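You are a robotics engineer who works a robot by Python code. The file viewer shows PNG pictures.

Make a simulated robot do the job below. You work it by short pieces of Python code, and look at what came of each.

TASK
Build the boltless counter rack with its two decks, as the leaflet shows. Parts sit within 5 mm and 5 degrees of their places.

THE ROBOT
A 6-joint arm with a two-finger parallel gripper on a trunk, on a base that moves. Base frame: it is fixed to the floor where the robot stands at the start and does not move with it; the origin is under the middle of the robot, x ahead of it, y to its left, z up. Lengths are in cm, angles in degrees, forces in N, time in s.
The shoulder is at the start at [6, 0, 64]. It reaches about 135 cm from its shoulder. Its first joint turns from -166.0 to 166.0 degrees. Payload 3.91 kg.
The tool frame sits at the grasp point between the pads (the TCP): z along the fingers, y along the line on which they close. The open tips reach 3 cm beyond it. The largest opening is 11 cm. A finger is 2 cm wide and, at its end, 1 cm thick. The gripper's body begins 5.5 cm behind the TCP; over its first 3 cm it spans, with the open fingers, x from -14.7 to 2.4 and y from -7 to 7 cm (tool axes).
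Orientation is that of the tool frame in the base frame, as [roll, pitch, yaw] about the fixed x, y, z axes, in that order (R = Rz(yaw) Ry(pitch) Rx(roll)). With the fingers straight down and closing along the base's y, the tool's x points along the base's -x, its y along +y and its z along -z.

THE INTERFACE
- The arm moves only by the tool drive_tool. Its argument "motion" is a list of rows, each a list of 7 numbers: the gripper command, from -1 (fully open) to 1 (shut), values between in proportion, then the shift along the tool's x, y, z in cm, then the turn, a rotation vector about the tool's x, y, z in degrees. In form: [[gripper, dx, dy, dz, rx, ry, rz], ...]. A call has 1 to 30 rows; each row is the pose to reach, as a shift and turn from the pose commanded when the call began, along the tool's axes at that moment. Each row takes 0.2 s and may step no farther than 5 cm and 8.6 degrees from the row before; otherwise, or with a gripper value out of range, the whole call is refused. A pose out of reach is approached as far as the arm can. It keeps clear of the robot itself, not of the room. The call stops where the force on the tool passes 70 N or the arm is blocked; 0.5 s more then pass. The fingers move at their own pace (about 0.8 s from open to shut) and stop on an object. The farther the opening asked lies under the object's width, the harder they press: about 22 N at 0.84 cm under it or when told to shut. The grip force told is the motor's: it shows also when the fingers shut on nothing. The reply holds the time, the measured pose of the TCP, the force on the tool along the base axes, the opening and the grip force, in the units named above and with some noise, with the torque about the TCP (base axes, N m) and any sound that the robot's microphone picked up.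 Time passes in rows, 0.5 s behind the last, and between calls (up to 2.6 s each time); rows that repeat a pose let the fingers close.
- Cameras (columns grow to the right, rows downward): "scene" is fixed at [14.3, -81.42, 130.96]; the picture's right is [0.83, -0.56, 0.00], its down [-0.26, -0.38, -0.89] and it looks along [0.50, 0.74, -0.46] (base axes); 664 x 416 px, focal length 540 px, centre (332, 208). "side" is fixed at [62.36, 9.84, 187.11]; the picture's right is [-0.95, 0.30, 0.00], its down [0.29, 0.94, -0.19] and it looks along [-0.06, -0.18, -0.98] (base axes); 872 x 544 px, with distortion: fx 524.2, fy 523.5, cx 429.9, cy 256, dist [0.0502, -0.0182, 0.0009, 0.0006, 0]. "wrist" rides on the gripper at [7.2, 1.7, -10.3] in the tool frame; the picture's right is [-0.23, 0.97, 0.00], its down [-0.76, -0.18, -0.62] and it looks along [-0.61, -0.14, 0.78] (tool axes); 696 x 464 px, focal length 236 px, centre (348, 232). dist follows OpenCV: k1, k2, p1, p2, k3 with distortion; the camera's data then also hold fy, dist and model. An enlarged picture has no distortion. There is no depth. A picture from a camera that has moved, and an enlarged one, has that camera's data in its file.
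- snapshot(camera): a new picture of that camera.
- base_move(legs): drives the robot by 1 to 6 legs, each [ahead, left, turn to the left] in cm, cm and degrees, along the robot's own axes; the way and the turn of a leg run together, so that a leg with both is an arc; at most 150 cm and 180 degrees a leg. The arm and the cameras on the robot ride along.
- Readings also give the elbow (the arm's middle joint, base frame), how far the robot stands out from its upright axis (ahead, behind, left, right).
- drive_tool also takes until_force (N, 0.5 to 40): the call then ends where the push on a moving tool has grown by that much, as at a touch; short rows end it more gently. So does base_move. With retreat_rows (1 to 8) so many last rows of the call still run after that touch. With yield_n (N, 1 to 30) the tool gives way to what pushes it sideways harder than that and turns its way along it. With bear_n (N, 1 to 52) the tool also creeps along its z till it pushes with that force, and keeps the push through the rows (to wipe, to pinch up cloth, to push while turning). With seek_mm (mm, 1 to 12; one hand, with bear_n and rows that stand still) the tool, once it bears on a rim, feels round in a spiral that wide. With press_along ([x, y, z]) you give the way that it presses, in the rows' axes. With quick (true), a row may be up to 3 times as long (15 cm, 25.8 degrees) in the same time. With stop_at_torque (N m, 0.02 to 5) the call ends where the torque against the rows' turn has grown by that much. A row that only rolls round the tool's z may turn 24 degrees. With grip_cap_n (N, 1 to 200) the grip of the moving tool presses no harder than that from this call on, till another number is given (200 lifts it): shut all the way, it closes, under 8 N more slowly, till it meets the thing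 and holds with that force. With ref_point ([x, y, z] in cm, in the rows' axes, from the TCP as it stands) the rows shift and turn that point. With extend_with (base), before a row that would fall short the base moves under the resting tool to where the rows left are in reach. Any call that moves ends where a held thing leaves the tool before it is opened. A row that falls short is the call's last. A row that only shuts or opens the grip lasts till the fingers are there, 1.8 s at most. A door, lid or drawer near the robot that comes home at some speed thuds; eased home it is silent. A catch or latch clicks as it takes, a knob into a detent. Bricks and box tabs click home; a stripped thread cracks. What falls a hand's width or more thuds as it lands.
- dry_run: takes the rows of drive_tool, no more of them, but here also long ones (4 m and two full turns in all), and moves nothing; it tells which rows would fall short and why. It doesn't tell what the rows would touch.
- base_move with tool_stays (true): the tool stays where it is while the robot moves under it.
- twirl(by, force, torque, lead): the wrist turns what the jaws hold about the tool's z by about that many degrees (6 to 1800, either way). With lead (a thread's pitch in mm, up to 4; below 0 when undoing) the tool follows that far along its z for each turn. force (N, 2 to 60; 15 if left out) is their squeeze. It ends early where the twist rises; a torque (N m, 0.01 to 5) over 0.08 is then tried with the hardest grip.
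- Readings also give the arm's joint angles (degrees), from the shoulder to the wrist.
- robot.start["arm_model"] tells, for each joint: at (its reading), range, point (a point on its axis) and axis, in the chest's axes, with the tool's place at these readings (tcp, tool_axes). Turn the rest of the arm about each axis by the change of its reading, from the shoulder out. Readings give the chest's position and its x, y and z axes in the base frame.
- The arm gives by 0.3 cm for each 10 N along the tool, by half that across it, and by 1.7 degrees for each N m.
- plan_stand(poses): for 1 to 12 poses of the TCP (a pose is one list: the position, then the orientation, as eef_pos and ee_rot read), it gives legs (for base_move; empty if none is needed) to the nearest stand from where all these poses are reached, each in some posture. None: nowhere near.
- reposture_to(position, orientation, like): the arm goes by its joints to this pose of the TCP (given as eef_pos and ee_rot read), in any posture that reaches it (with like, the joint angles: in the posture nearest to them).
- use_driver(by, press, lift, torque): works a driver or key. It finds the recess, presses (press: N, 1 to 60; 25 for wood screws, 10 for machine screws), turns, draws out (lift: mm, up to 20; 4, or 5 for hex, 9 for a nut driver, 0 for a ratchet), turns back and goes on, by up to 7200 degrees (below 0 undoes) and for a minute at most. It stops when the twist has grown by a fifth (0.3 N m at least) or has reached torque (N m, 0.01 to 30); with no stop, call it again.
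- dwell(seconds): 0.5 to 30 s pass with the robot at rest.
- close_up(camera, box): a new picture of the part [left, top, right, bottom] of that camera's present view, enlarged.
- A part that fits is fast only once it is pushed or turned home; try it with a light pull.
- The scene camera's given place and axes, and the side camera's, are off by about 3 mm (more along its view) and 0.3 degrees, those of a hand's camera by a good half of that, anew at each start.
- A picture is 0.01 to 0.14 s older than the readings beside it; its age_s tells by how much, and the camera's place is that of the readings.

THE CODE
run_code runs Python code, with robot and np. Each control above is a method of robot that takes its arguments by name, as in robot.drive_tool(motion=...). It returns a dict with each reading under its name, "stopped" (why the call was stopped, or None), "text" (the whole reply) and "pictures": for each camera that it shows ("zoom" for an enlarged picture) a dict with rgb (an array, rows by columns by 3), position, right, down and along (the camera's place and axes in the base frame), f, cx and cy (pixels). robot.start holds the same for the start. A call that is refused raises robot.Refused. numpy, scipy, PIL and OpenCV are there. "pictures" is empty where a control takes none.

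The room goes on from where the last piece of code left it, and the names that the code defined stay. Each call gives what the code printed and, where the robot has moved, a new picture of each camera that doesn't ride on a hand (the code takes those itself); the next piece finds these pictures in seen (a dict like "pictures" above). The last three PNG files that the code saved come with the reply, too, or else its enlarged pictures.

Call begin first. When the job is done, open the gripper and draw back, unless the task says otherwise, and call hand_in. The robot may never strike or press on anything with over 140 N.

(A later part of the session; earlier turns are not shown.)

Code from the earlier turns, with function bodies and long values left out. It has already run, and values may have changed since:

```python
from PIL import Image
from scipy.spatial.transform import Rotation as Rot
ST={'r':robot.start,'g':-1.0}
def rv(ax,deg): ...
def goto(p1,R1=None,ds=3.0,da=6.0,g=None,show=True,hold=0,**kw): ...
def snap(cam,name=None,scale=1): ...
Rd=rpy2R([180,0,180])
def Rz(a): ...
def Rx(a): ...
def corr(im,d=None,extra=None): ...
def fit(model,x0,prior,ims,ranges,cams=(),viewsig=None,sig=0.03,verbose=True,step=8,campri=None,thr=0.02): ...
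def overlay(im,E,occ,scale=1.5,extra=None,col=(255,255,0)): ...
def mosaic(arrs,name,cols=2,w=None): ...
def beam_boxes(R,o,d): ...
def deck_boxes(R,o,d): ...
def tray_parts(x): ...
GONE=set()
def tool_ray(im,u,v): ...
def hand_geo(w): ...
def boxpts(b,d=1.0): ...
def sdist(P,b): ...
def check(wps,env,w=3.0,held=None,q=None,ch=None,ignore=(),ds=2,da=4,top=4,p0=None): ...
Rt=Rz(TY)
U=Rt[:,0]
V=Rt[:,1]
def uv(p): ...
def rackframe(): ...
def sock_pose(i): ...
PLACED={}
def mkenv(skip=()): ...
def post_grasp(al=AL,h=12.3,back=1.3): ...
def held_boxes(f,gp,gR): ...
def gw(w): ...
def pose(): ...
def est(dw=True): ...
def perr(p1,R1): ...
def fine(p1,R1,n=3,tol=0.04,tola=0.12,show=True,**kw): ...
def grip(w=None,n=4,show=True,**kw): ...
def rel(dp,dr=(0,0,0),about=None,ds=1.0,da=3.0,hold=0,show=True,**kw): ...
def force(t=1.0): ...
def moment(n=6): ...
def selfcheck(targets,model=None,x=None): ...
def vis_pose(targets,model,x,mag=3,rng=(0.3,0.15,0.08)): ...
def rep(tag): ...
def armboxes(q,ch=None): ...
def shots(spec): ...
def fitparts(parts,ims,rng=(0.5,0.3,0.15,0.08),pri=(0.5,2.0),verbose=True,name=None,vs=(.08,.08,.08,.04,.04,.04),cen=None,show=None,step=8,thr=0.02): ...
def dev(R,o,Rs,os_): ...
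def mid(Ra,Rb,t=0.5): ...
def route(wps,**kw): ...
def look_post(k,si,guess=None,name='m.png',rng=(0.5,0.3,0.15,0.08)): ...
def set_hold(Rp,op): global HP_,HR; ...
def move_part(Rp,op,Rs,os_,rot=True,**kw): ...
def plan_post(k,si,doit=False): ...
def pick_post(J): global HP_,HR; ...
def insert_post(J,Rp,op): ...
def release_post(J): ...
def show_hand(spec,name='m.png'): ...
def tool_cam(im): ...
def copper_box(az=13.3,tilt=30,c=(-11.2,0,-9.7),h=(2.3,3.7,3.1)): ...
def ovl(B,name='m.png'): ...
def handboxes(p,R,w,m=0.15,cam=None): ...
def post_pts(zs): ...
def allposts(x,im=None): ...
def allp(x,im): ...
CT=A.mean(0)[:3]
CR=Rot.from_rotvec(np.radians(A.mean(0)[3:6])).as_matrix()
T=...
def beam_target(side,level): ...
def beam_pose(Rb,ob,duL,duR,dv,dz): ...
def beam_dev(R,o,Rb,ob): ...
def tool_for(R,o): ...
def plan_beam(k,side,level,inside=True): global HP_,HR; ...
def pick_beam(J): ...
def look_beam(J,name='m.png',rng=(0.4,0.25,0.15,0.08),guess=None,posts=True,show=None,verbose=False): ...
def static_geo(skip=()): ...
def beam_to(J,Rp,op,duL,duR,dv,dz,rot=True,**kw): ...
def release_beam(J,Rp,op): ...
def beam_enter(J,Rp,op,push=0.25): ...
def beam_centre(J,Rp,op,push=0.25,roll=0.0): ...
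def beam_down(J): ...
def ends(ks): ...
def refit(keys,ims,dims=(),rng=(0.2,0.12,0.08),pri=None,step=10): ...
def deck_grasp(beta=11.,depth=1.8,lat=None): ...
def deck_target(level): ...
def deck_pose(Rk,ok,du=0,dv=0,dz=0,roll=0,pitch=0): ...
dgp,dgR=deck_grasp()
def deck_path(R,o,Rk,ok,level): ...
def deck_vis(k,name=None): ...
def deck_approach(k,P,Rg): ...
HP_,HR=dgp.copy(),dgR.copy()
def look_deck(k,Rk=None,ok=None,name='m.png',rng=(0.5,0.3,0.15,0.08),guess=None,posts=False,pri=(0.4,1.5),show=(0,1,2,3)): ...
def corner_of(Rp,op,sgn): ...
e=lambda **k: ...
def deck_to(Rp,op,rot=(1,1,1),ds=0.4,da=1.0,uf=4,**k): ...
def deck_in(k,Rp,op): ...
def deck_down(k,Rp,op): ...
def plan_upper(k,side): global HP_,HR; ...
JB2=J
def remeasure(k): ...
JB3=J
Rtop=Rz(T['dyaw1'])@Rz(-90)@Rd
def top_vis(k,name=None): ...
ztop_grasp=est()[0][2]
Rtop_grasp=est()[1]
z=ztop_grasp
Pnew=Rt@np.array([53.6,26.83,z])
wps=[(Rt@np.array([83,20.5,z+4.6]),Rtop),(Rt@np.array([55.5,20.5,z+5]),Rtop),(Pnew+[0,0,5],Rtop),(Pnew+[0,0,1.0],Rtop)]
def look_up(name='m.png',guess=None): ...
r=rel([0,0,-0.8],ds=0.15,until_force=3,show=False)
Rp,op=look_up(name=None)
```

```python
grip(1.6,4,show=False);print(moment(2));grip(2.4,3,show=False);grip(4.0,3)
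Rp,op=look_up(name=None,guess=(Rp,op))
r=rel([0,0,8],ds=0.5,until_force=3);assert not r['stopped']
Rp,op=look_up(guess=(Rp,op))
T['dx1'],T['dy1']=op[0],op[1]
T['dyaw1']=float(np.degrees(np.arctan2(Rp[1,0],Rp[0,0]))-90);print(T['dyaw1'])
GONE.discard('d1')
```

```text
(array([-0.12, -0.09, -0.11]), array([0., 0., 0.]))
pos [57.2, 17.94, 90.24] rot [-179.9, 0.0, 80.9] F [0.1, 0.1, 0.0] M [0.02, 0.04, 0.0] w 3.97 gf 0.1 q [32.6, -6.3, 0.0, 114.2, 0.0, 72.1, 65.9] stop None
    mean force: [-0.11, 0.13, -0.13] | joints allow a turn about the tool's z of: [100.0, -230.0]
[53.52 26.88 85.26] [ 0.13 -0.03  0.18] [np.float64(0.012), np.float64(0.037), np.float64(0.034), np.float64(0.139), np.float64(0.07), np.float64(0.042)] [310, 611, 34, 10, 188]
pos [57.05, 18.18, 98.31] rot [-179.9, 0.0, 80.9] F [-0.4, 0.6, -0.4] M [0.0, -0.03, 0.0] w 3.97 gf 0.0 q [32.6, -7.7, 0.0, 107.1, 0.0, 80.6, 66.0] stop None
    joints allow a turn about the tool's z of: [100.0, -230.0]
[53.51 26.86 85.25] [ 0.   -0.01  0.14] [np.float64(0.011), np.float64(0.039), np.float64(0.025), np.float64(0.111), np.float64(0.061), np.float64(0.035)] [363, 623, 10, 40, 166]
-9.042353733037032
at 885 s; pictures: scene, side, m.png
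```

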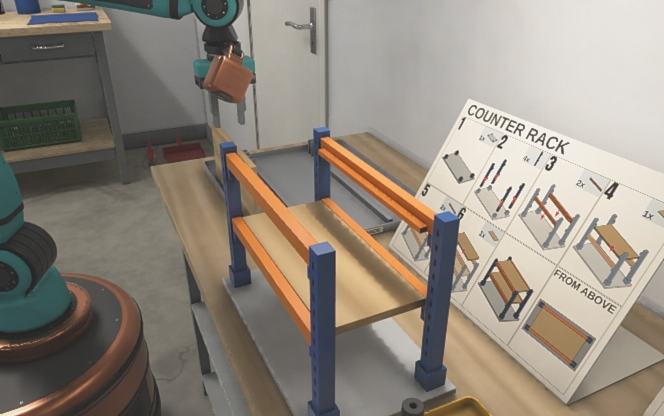

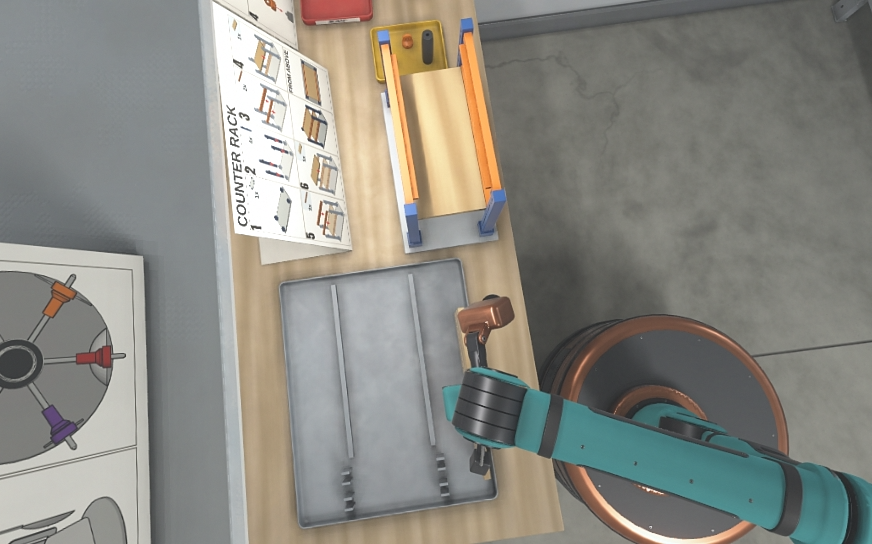

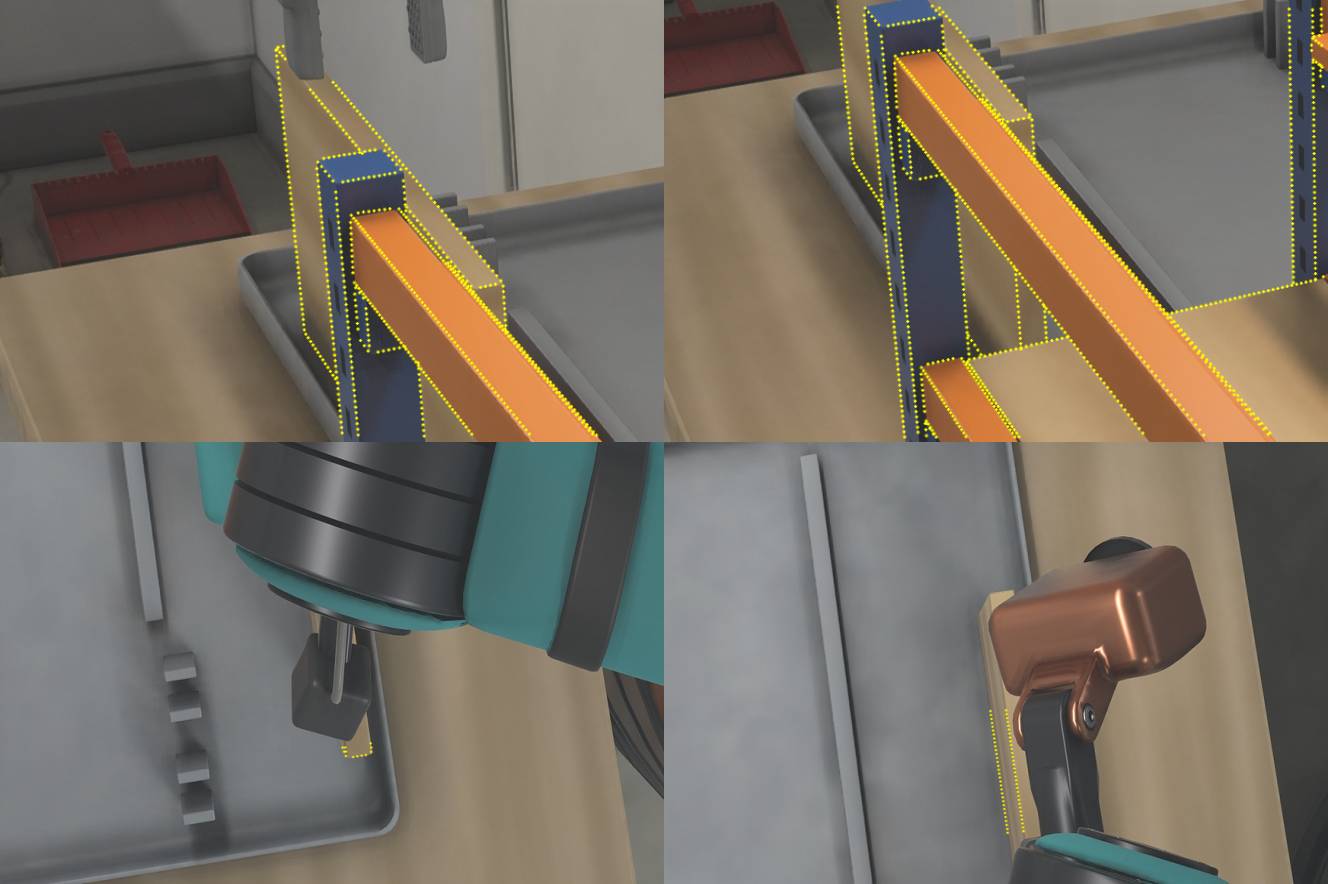

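```python
k='d1';R,o,f=tray_parts(T)[k];P=o+R@dgp;Rg=R@dgR;back=-Rg[:,2]
wpsA=[(pose()[0]+[0,0,6],Rtop),(np.array([64,72,104.]),Rt@Rz(-90)@Rd),(P+back*9+[0,0,14],Rg),(P+back*8+[0,0,1],Rg)]
wpsA=[(pose()[0]+[0,0,6],Rtop),(P+back*9+[0,0,15]+U*3,Rtop),(P+back*9+[0,0,14],Rg),(P+back*8+[0,0,1],Rg)]
qA,pA=check(wpsA,mkenv(),w=4.0)
qB,pB=check([(P,Rg)],mkenv(skip=('d1',)),w=4.0,q=qA,p0=pA)
for b,Jb in (('b2',JB2),('b3',JB3)): print(b,dev(PLACED[b][0],PLACED[b][1],Jb['Rb'],Jb['ob']))
MEAS={b:PLACED[b] for b in('b2','b3')}
for b,Jb in (('b2',JB2),('b3',JB3)): PLACED[b]=(Jb['Rb'],Jb['ob'],beam_boxes)
Rk,ok=deck_target(1);Rk=Rk@Rx(180);print(ok,Rk, deck_target(0)[1],PLACED['d0'][1])
# simulate with a 5 degree slip in the hand
hp,hr=dgp,dgR
C=corner_of(R,o,1)
def about(Rp,op,ax,a,C): Q=rv(ax,a);return Q@Rp,C+Q@(op-C)
R1,o1=about(R,o,R[:,2],14,C)
R2,o2=about(R1,o1,R1[:,0],68,C)
print(Rt.T@R2)
tf=lambda Rp,op:(op+Rp@hp,Rp@hr)
Rc_,oc_=deck_pose(Rk,ok,dz=8,roll=-5)
wpsB=[tf(R1,o1),tf(R2,o2),tf(R2,o2+[0,0,10]),tf(Rc_,np.array([o2[0],o2[1],oc_[2]])),tf(Rc_,oc_),tf(*deck_pose(Rk,ok,dz=1,roll=-5)),tf(*deck_pose(Rk,ok))]
x=check(wpsB,mkenv(skip=('d1',)),w=1.2,held=held_boxes(deck_boxes,hp,hr),q=qB,p0=pB,top=5)
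```

```text
[ 57.2  18.2 104.3] q [ 32  -8 101   0  87  66] mg 28 st 2.1 [(5.68, 'd1.0', 'tip1'), (15.81, 'p2.0', 'copper'), (16.01, 'p0.0', 'copper'), (17.0, 'combs', 'tip1')]
  [ 63.5  39.  104.5] q [  8  -9 102   0  87  91] mg 28 st 2.3 [(9.56, 'd1.0', 'tip-1'), (18.64, 'p2.0', 'copper'), (18.74, 'p0.0', 'copper'), (18.78, 'combs', 'tip1')]
  [ 60.5  39.5 103.5] q [-15  -5 117 -70 107 117] mg 8 st 4.0 [(10.73, 'd1.0', 'tip-1'), (17.77, 'table', 'cam'), (18.51, 'combs', 'tip1'), (18.88, 'rimL', 'cam')]
  [60.4 38.5 90.3] q [-14   0 127 -67 101 131] mg 8 st 2.0 [(3.33, 'd1.0', 'tip1'), (5.02, 'table', 'cam'), (6.91, 'combs', 'tip1'), (8.34, 'rimN', 'tip-1')]
  [59.1 30.7 87.8] q [ -6  -1 131 -72  94 132] mg 15 st 1.8 [(1.65, 'table', 'cam'), (2.05, 'rimL', 'cam'), (2.75, 'rimN', 'cam'), (2.84, 'trayfloor', 'cam')]
b2 (array([ 0.01, -0.05, -0.  ]), array([-0.08, -0.56,  0.08]))
b3 (array([ 0.08, -0.04,  0.05]), array([0.04, 2.6 , 0.11]))
[ 48.93 -28.59 101.72] [[ 0.14  0.99  0.  ]
 [ 0.99 -0.14 -0.  ]
 [ 0.    0.   -1.  ]] [ 48.92 -28.58  91.2 ] [ 48.93 -28.58  91.24]
[[-0.    0.93  0.37]
 [ 0.97 -0.09  0.23]
 [ 0.24  0.36 -0.9 ]]
  [58.7 27.7 94.2] q [ -1  -8 124 -64  86 118] mg 18 st 3.6 [(-0.14, 'trayfloor', 'held'), (0.06, 'table', 'held'), (0.9, 'rimN', 'held'), (2.65, 'rimL', 'cam'), (5.18, 'combs', 'cam')]
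  [67.6 27.6 89.1] q [  0   8 116 -64  95  57] mg 20 st 3.6 [(-1.17, 'table', 'held'), (-0.3, 'trayfloor', 'held'), (0.34, 'rimN', 'held'), (2.17, 'combs', 'body'), (5.03, 'rimL', 'body')]
  [67.6 27.6 99.1] q [  0   4 110 -66 100  48] mg 15 st 1.9 [(1.95, 'trayfloor', 'held'), (2.02, 'rimN', 'held'), (2.15, 'table', 'held'), (4.17, 'combs', 'body'), (6.93, 'rimL', 'body')]
  [ 67.7  28.2 109.9] q [ -2   2 106 -82 109  25] mg 6 st 4.1 [(11.59, 'rimN', 'held'), (13.24, 'trayfloor', 'held'), (13.44, 'table', 'held'), (13.66, 'combs', 'body'), (14.16, 'p0.0', 'held')]
  [ 53.3 -16.2 109.9] q [ 42   5 103 -97  67  24] mg 7 st 1.9 [(1.54, 'p0.0', 'body'), (3.71, 'b2.0', 'body'), (5.17, 'p0.1', 'body'), (5.18, 'b2.3', 'body'), (5.2, 'p2.0', 'held')]
  [ 53.3 -16.2 102.9] q [  42    7  108 -100   68   32] mg 39 st 1.9 [(0.14, 'b3.0', 'held'), (0.28, 'p3.0', 'held'), (0.29, 'p0.0', 'held'), (0.3, 'p2.0', 'held'), (0.32, 'p1.0', 'held')]
  [ 53.3 -16.2 101.7] q [  42    7  109 -101   69   29] mg 38 st 1.4 [(0.0, 'b2.1', 'held'), (-0.0, 'b3.1', 'held'), (0.08, 'b2.0', 'held'), (0.12, 'b3.0', 'held'), (0.28, 'p3.0', 'held')]
at 885 s; pictures: none, as the robot has not moved
```

```python
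for b in MEAS: PLACED[b]=MEAS[b] if b=='b2' else PLACED[b]
def deck_vis(k,name=None):
    R,o,f=tray_parts(T)[k];e=o+R@[T['dL']/2,0,0]
    ims=shots([('wrist',e+[0,0,3],2.5),('wrist',e+[0,0,-4],2.5),('wrist',e+U*8-V*8-[0,0,4],2.5),('wrist',e+U*8-V*40+[0,0,8],3)])
    fit(lambda x,im:static_geo(),T,{},ims,[0.4,0.2,0.1],viewsig=[.3,.3,.3,.06,.06,.06],verbose=False,step=10)
    d=list(fit.vv.values())[0];oc,Rc=corr(ims[0],None,d);Rr=Rc@CR.T;pv=oc-Rr@CT
    print(' vis-est',pv-pose()[0],'med',np.median(np.abs(np.concatenate(fit.res))).round(3),[len(r) for r in fit.res])
    if name:
        E,O=static_geo();mosaic([overlay(im,E,O,1,d) for im in ims],name,2,664)
    return pv,Rr
ST['g']=gw(4)
r=route(wpsA[:3],ds=2.0,da=4)
remeasure('d1')
R,o,f=tray_parts(T)[k];P=o+R@dgp;Rg=R@dgR;back=-Rg[:,2];print(uv(o))
r=goto(P+back*8+[0,0,1],Rg,ds=1.0,until_force=4)
pv,Rv=deck_vis(k,'m.png');print(Rt.T@(pv-P),np.degrees(Rt.T@Rot.from_matrix(Rv@Rg.T).as_rotvec()))
w_=snap('wrist');Image.fromarray(np.asarray(w_['rgb']).astype(np.uint8)).resize((1392,928),Image.LANCZOS).save('c.png')
```

```text
pos [60.51, 39.61, 103.47] rot [179.2, 79.0, 80.2] F [-0.4, -1.3, -0.1] M [0.05, -0.01, 0.03] w 3.97 gf 0.1 q [-15.5, -5.9, 0.0, 117.5, -70.0, 107.3, 117.3] stop None
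    joints allow a turn about the tool's z of: [30.0, -260.0]
  fit med 0.012 [140, 140, 379, 614]
    d1 shift [-0.01 -0.01  0.02 -0.   -0.06 -0.02] sd [0.01 0.03 0.01 0.04 0.05 0.03]
[53.5  26.85 85.24]
pos [60.34, 38.43, 90.4] rot [179.3, 78.9, 80.2] F [-1.2, 0.3, 0.7] M [0.03, -0.01, -0.02] w 3.97 gf 0.0 q [-14.2, -0.6, 0.0, 127.0, -67.3, 100.9, 131.1] stop None
    joints allow a turn about the tool's z of: [30.0, -290.0]
 vis-est [-0.16  0.04  0.27] med 0.023 [325, 351, 353, 404]
[-0.16  7.95  2.76] [ 0.1  -0.18  0.07]
at 901 s; pictures: scene, side, m.png, c.png
```

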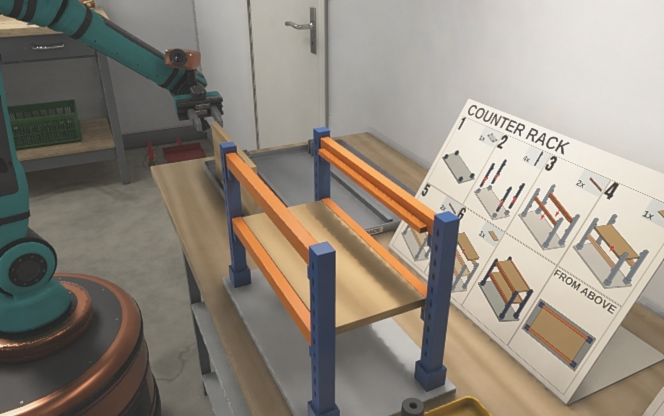

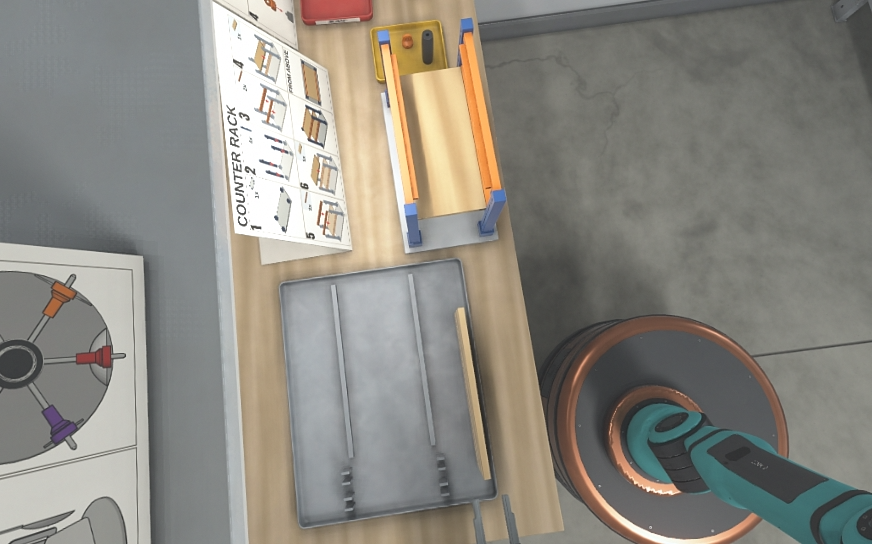

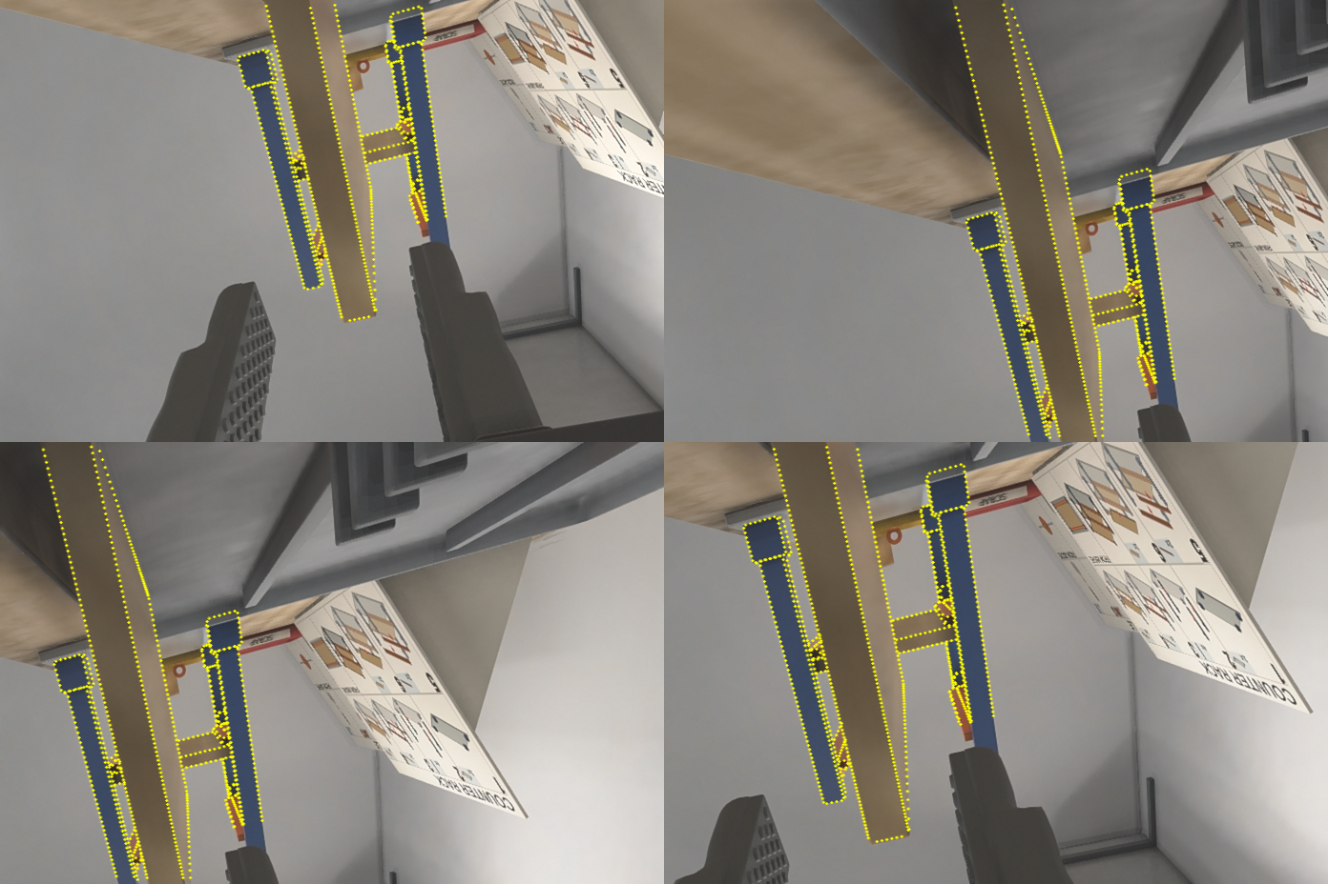

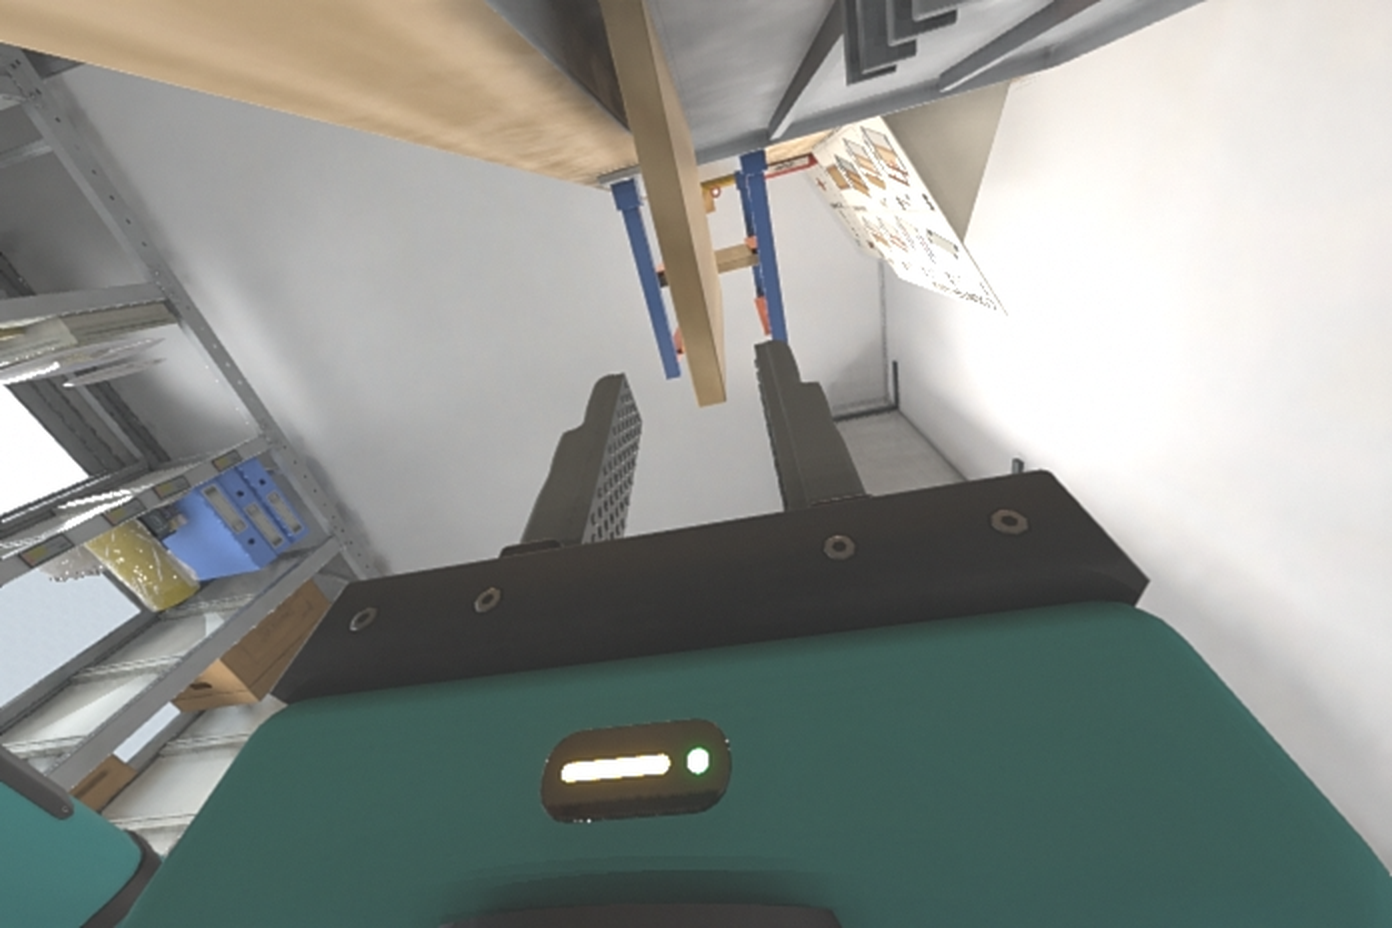

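```python
for px in [(900/2,410/2),(968/2,478/2)]:
    d=np.array(w_['along'])+np.array(w_['right'])*(px[0]-w_['cx'])/w_['f']+np.array(w_['down'])*(px[1]-w_['cy'])/w_['f']
    c=np.array(w_['position']);t=(100-c@U)/(d@U);print(uv(c+t*d))
deck_approach(k,P,Rg)
print(moment(3))
```

```text
[100.   -83.47 151.11]
[100.   -37.58 149.95]
 vis-est [-0.15  0.05  0.26] med 0.023 [329, 351, 353, 407]
 vis-est [-0.02  0.16  0.15] med 0.021 [183, 281, 262, 332]
[0.1  2.44 0.36] [ 0.14 -0.16  0.05]
 vis-est [-0.21  0.05  0.18] med 0.016 [88, 254, 209, 296]
[-0.09 -0.15  0.07] [ 0.12 -0.21  0.08]
 vis-est [-0.21  0.06 -0.01] med 0.018 [102, 259, 210, 300]
[ 0.   -0.12  0.  ] [ 0.06 -0.12  0.07]
(array([-0.03,  0.05, -0.05]), array([ 0.01, -0.01, -0.01]))
at 911 s; pictures: scene, side, m.png
```

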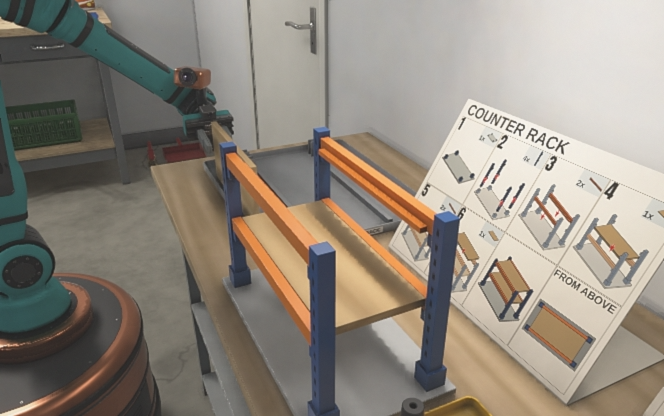

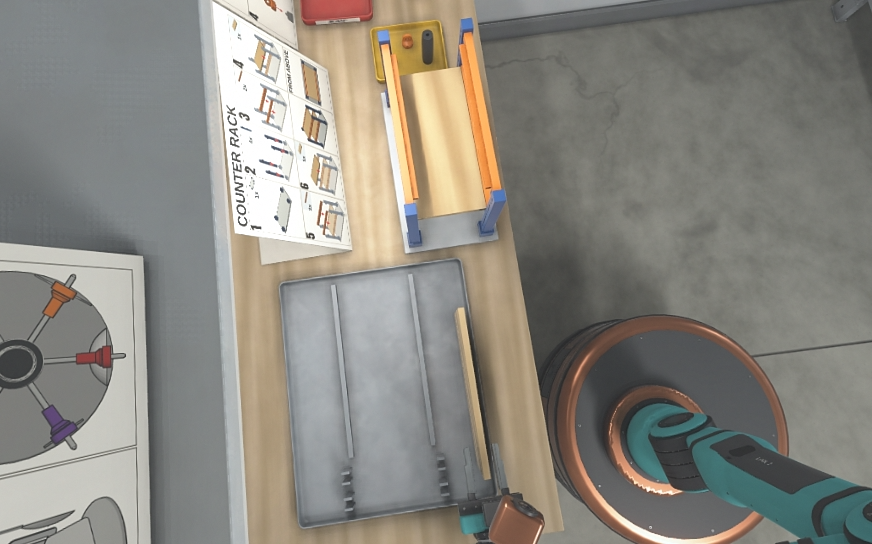

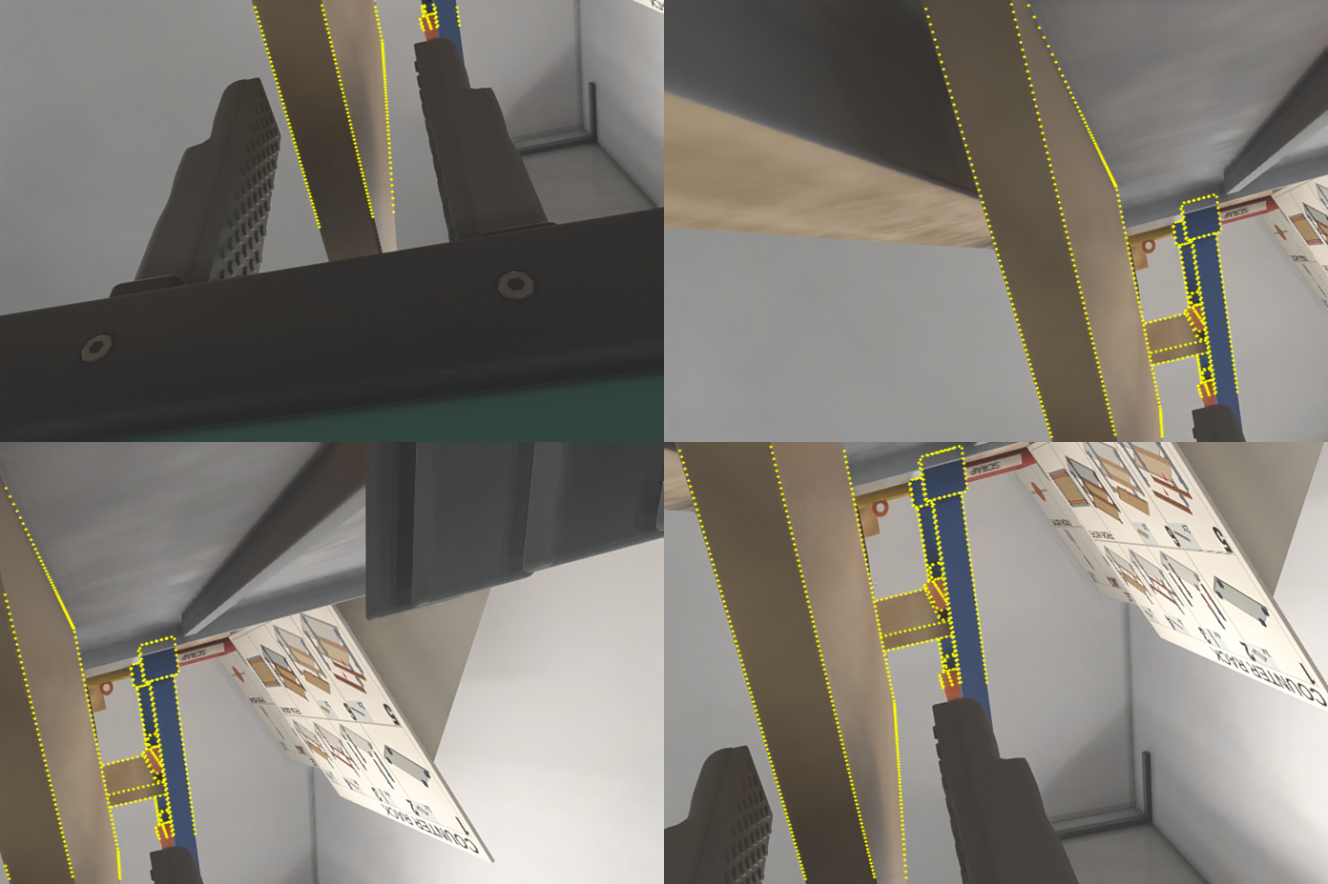

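```python
grip(2.0,3,show=False);grip(None,5);print(moment(3))
R,o,f=tray_parts(T)[k];GONE.add(k);set_hold(R,o);print(HP_-dgp)
Rp,op=look_deck(k,name=None,guess=(R,o));set_hold(Rp,op)
C=corner_of(Rp,op,1);print(uv(C))
r=rel([0,0,0.05],Rp[:,2]*14,about=C,ds=0.5,da=1.2,until_force=8);print(moment(3))
Rp,op=look_deck(k);set_hold(Rp,op);C=corner_of(Rp,op,1);print(uv(C))
```

```text
pos [59.26, 30.55, 87.67] rot [-179.7, 78.9, 81.1] F [-0.8, 0.7, 0.4] M [0.05, 0.07, -0.11] w 1.19 gf 22.6 q [-5.5, -1.0, 0.0, 130.9, -72.4, 93.4, 131.8] stop None
    mean force: [-0.48, 0.02, 0.08] | joints allow a turn about the tool's z of: [40.0, -300.0]
(array([-0.86, -0.26,  0.23]), array([ 0.03,  0.06, -0.07]))
[-0.15 -0.08  0.16]
  in hand [-0.08  0.02  0.16] [ 0.05 -0.17  0.07]
[54.18 12.14 78.59]
pos [58.78, 27.54, 93.99] rot [-179.8, 65.1, 81.0] F [1.2, -0.6, -2.6] M [0.1, -0.07, 0.06] w 1.19 gf 22.5 q [-0.3, -7.7, 0.0, 124.4, -64.0, 86.3, 117.9] stop None
    joints allow a turn about the tool's z of: [50.0, -290.0]
(array([ 0.03, -0.24, -2.33]), array([ 0.18, -0.06,  0.  ]))
  in hand [-0.18 -0.02  0.08] [ 0.14 -0.14 -0.04]
[54.16 12.24 78.6 ]
at 922 s; pictures: scene, side, m.png
```

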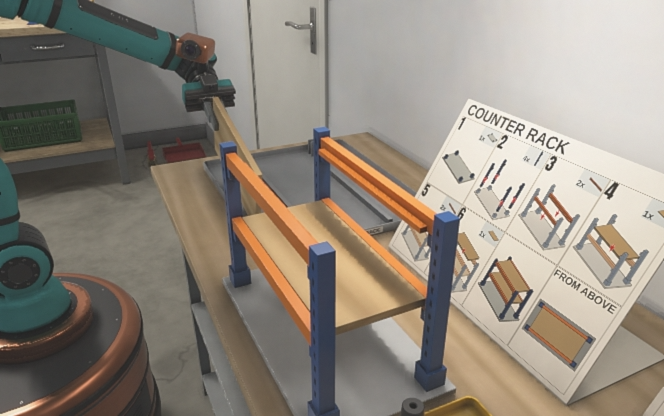

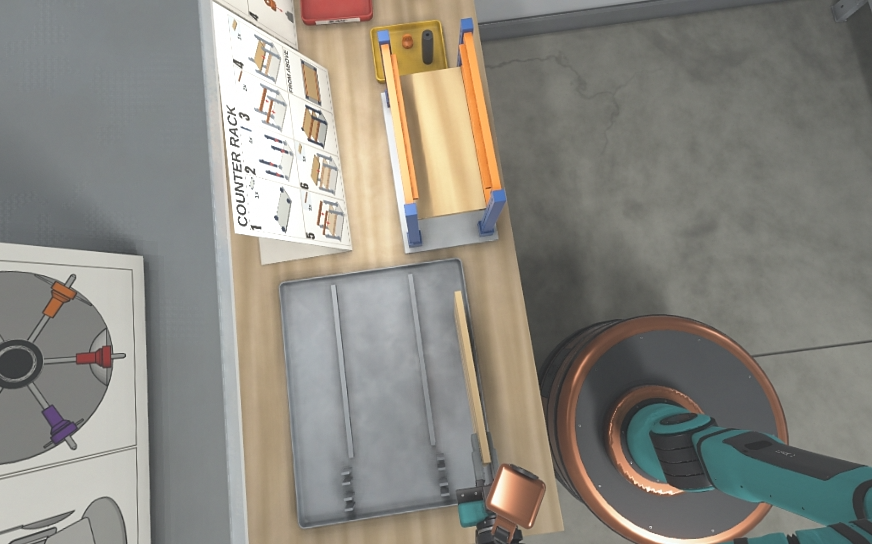

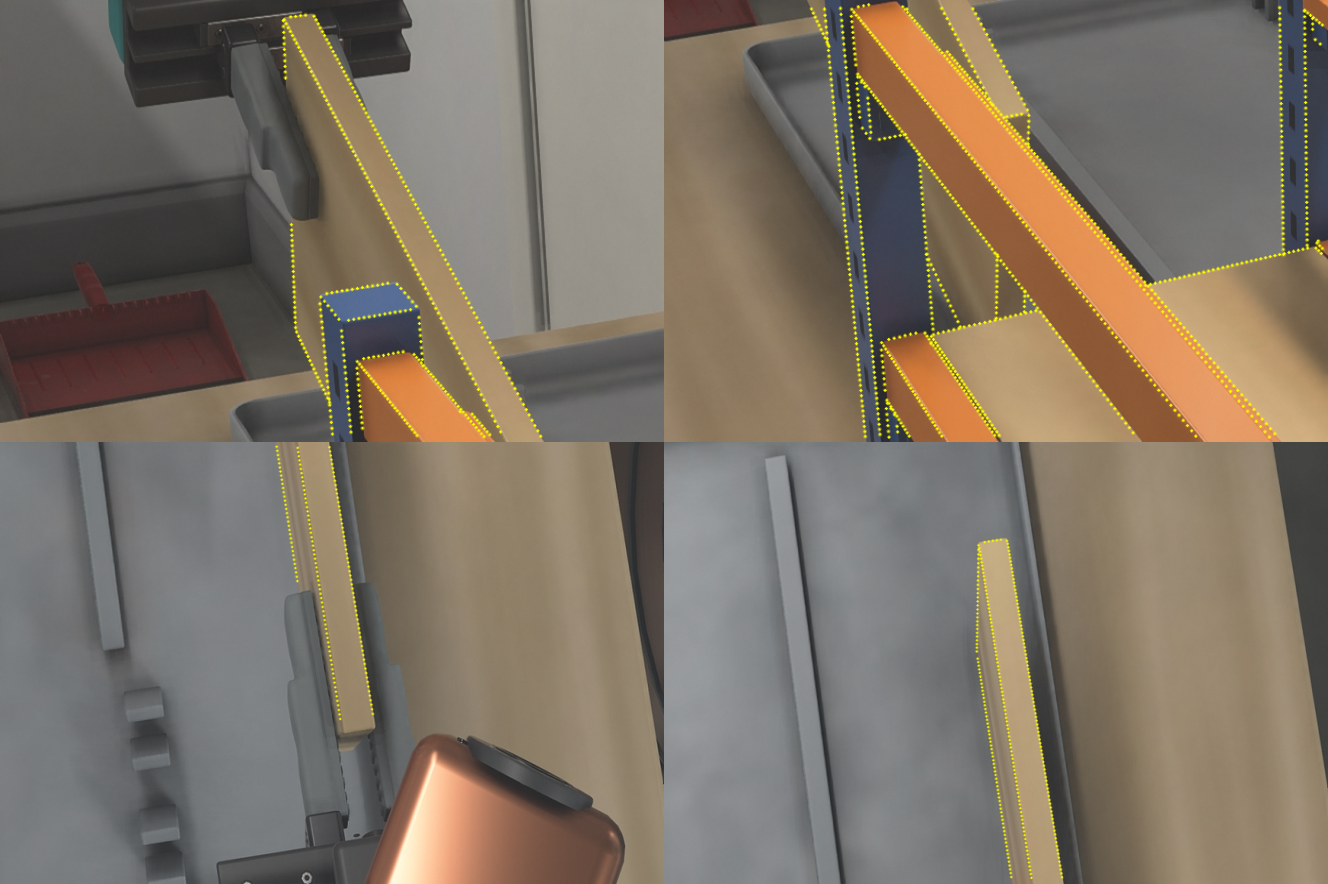

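```python
r=rel([0,0,0.0],Rp[:,2]*2.5,about=C,ds=0.5,da=1.2,until_force=8,show=False)
p,Rn=pose();Rp=Rn@HR.T;op=p-Rp@HP_;C=corner_of(Rp,op,1)
w2=[tool_for(*about(Rp,op,Rp[:,0],a,C)) for a in (17,34,51,68)]
x=check(w2,mkenv(skip=('d1',)),w=1.2,held=held_boxes(deck_boxes,HP_,HR),top=6)
r=rel([0,0,0.1],Rp[:,0]*34,about=C,ds=0.6,da=1.5,until_force=8);print(moment(3))
Rp,op=look_deck(k);set_hold(Rp,op);C=corner_of(Rp,op,1);print(uv(C))
```

```text
[61.4 26.6 94.9] q [  1  -4 120 -61  88  99] mg 25 st 3.3 [(-0.06, 'trayfloor', 'held'), (0.14, 'table', 'held'), (1.09, 'rimN', 'held'), (6.35, 'combs', 'held'), (9.35, 'rimL', 'held'), (9.7, 'rimR', 'held')]
  [64.  26.5 93.9] q [  1   0 117 -61  90  84] mg 25 st 3.1 [(-0.05, 'trayfloor', 'held'), (0.15, 'table', 'held'), (1.14, 'rimN', 'held'), (6.32, 'combs', 'held'), (8.38, 'rimL', 'cam'), (9.7, 'rimR', 'held')]
  [66.1 26.6 92.3] q [  1   3 116 -62  92  69] mg 23 st 2.9 [(-0.04, 'trayfloor', 'held'), (0.16, 'table', 'held'), (1.29, 'rimN', 'held'), (5.75, 'combs', 'held'), (7.44, 'rimL', 'cam'), (9.71, 'rimR', 'held')]
  [67.7 27.  90.1] q [  0   7 115 -63  94  55] mg 21 st 2.8 [(-0.02, 'trayfloor', 'held'), (0.18, 'table', 'held'), (1.53, 'rimN', 'held'), (3.47, 'combs', 'body'), (6.41, 'rimL', 'body'), (9.71, 'rimR', 'held')]
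pos [63.88, 26.46, 94.2] rot [-128.7, 46.6, 134.0] F [0.5, -0.5, -2.4] M [0.3, -0.11, 0.02] w 1.19 gf 21.8 q [1.5, -0.9, 0.0, 117.2, -61.3, 89.9, 83.3] stop None
    joints allow a turn about the tool's z of: [80.0, -250.0]
(array([-0.4 ,  0.07, -2.22]), array([ 0.21, -0.03, -0.03]))
  in hand [-0.18  0.1   0.1 ] [-0.11 -0.13 -0.35]
[54.14 12.33 78.57]
at 931 s; pictures: scene, side, m.png
```

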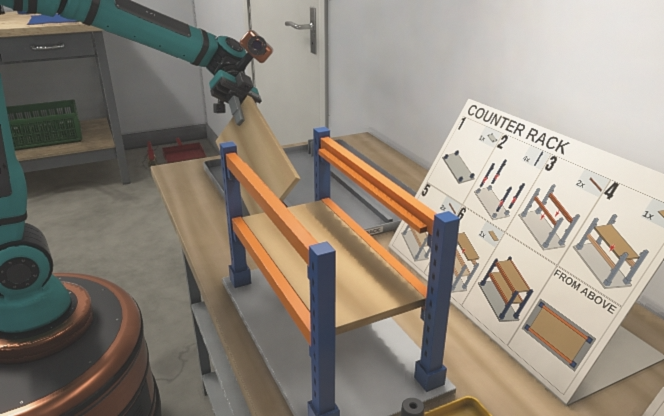

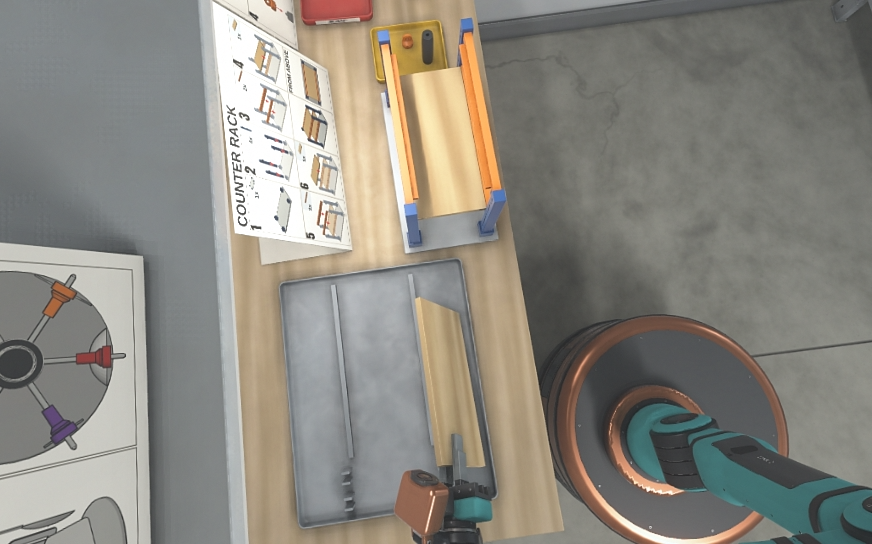

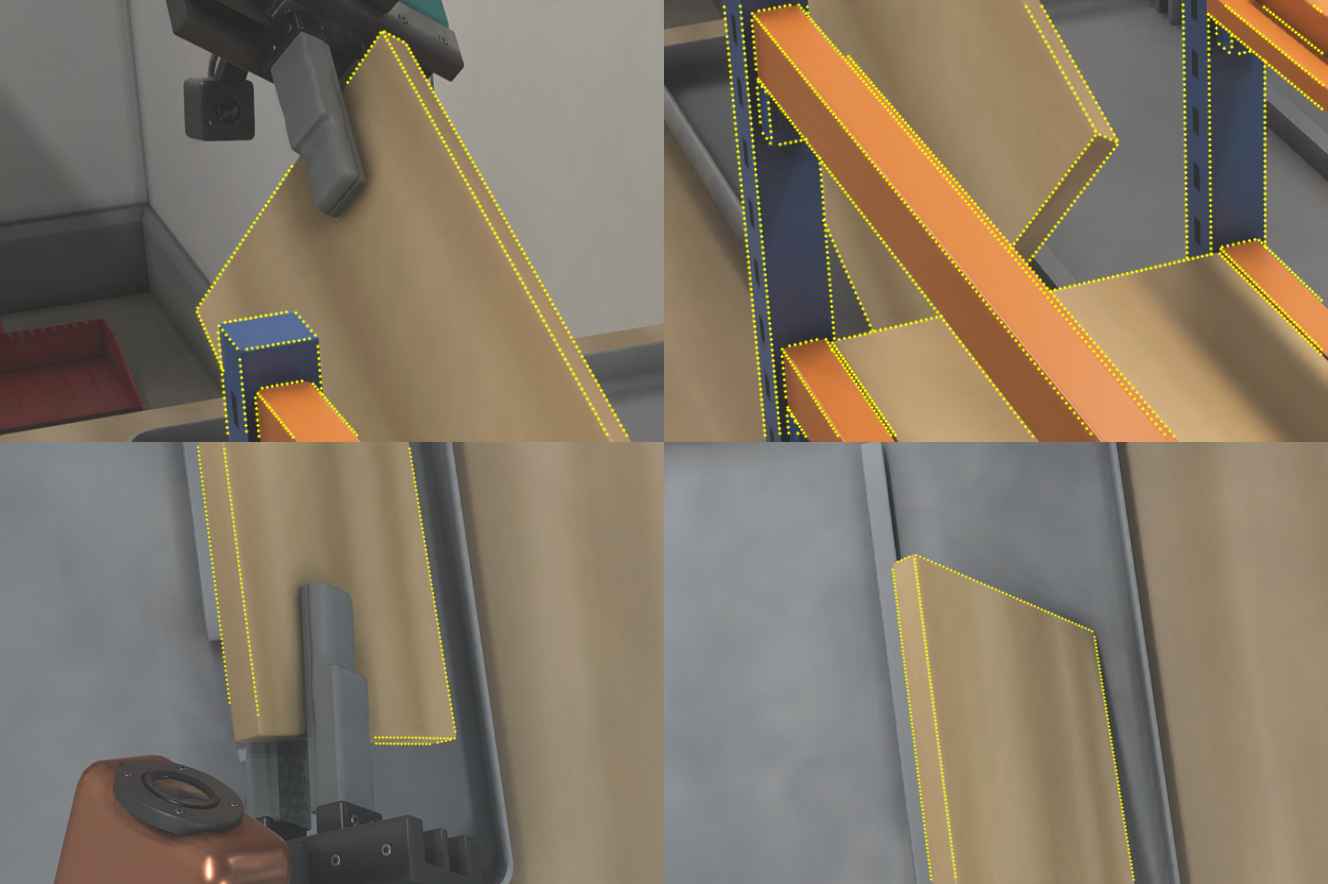

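```python
r=rel([0,0,0.2],Rp[:,0]*34,about=C,ds=0.6,da=1.5,until_force=8);print(moment(3));assert not r['stopped']
r=rel([0,0,2.0],ds=0.3,show=False);print(moment(3))
Rp,op=look_deck(k,name=None);set_hold(Rp,op);C=corner_of(Rp,op,1);print(uv(C))
r=rel([0,0,6.0],ds=0.6,show=False);print(moment(3))
Rp,op=look_deck(k);set_hold(Rp,op);C=corner_of(Rp,op,1);print(uv(C))
```

```text
pos [67.73, 27.06, 90.43] rot [-111.4, 17.4, 153.3] F [-0.4, -0.4, -2.5] M [0.36, -0.13, 0.0] w 1.19 gf 22.5 q [0.5, 6.1, 0.0, 115.4, -62.9, 94.2, 54.8] stop None
    joints allow a turn about the tool's z of: [110.0, -220.0]
(array([-0.18, -0.17, -3.09]), array([ 0.36, -0.15,  0.01]))
(array([-0.03, -0.07, -2.83]), array([ 0.32, -0.14, -0.01]))
  in hand [-0.32  0.19  0.01] [-0.22 -0.21 -0.25]
[54.05 12.33 80.75]
(array([-0.17,  0.14, -2.86]), array([ 0.32, -0.13, -0.01]))
  in hand [-0.12  0.21  0.04] [-0.27 -0.15 -0.17]
[54.03 12.31 86.69]
at 947 s; pictures: scene, side, m.png
```

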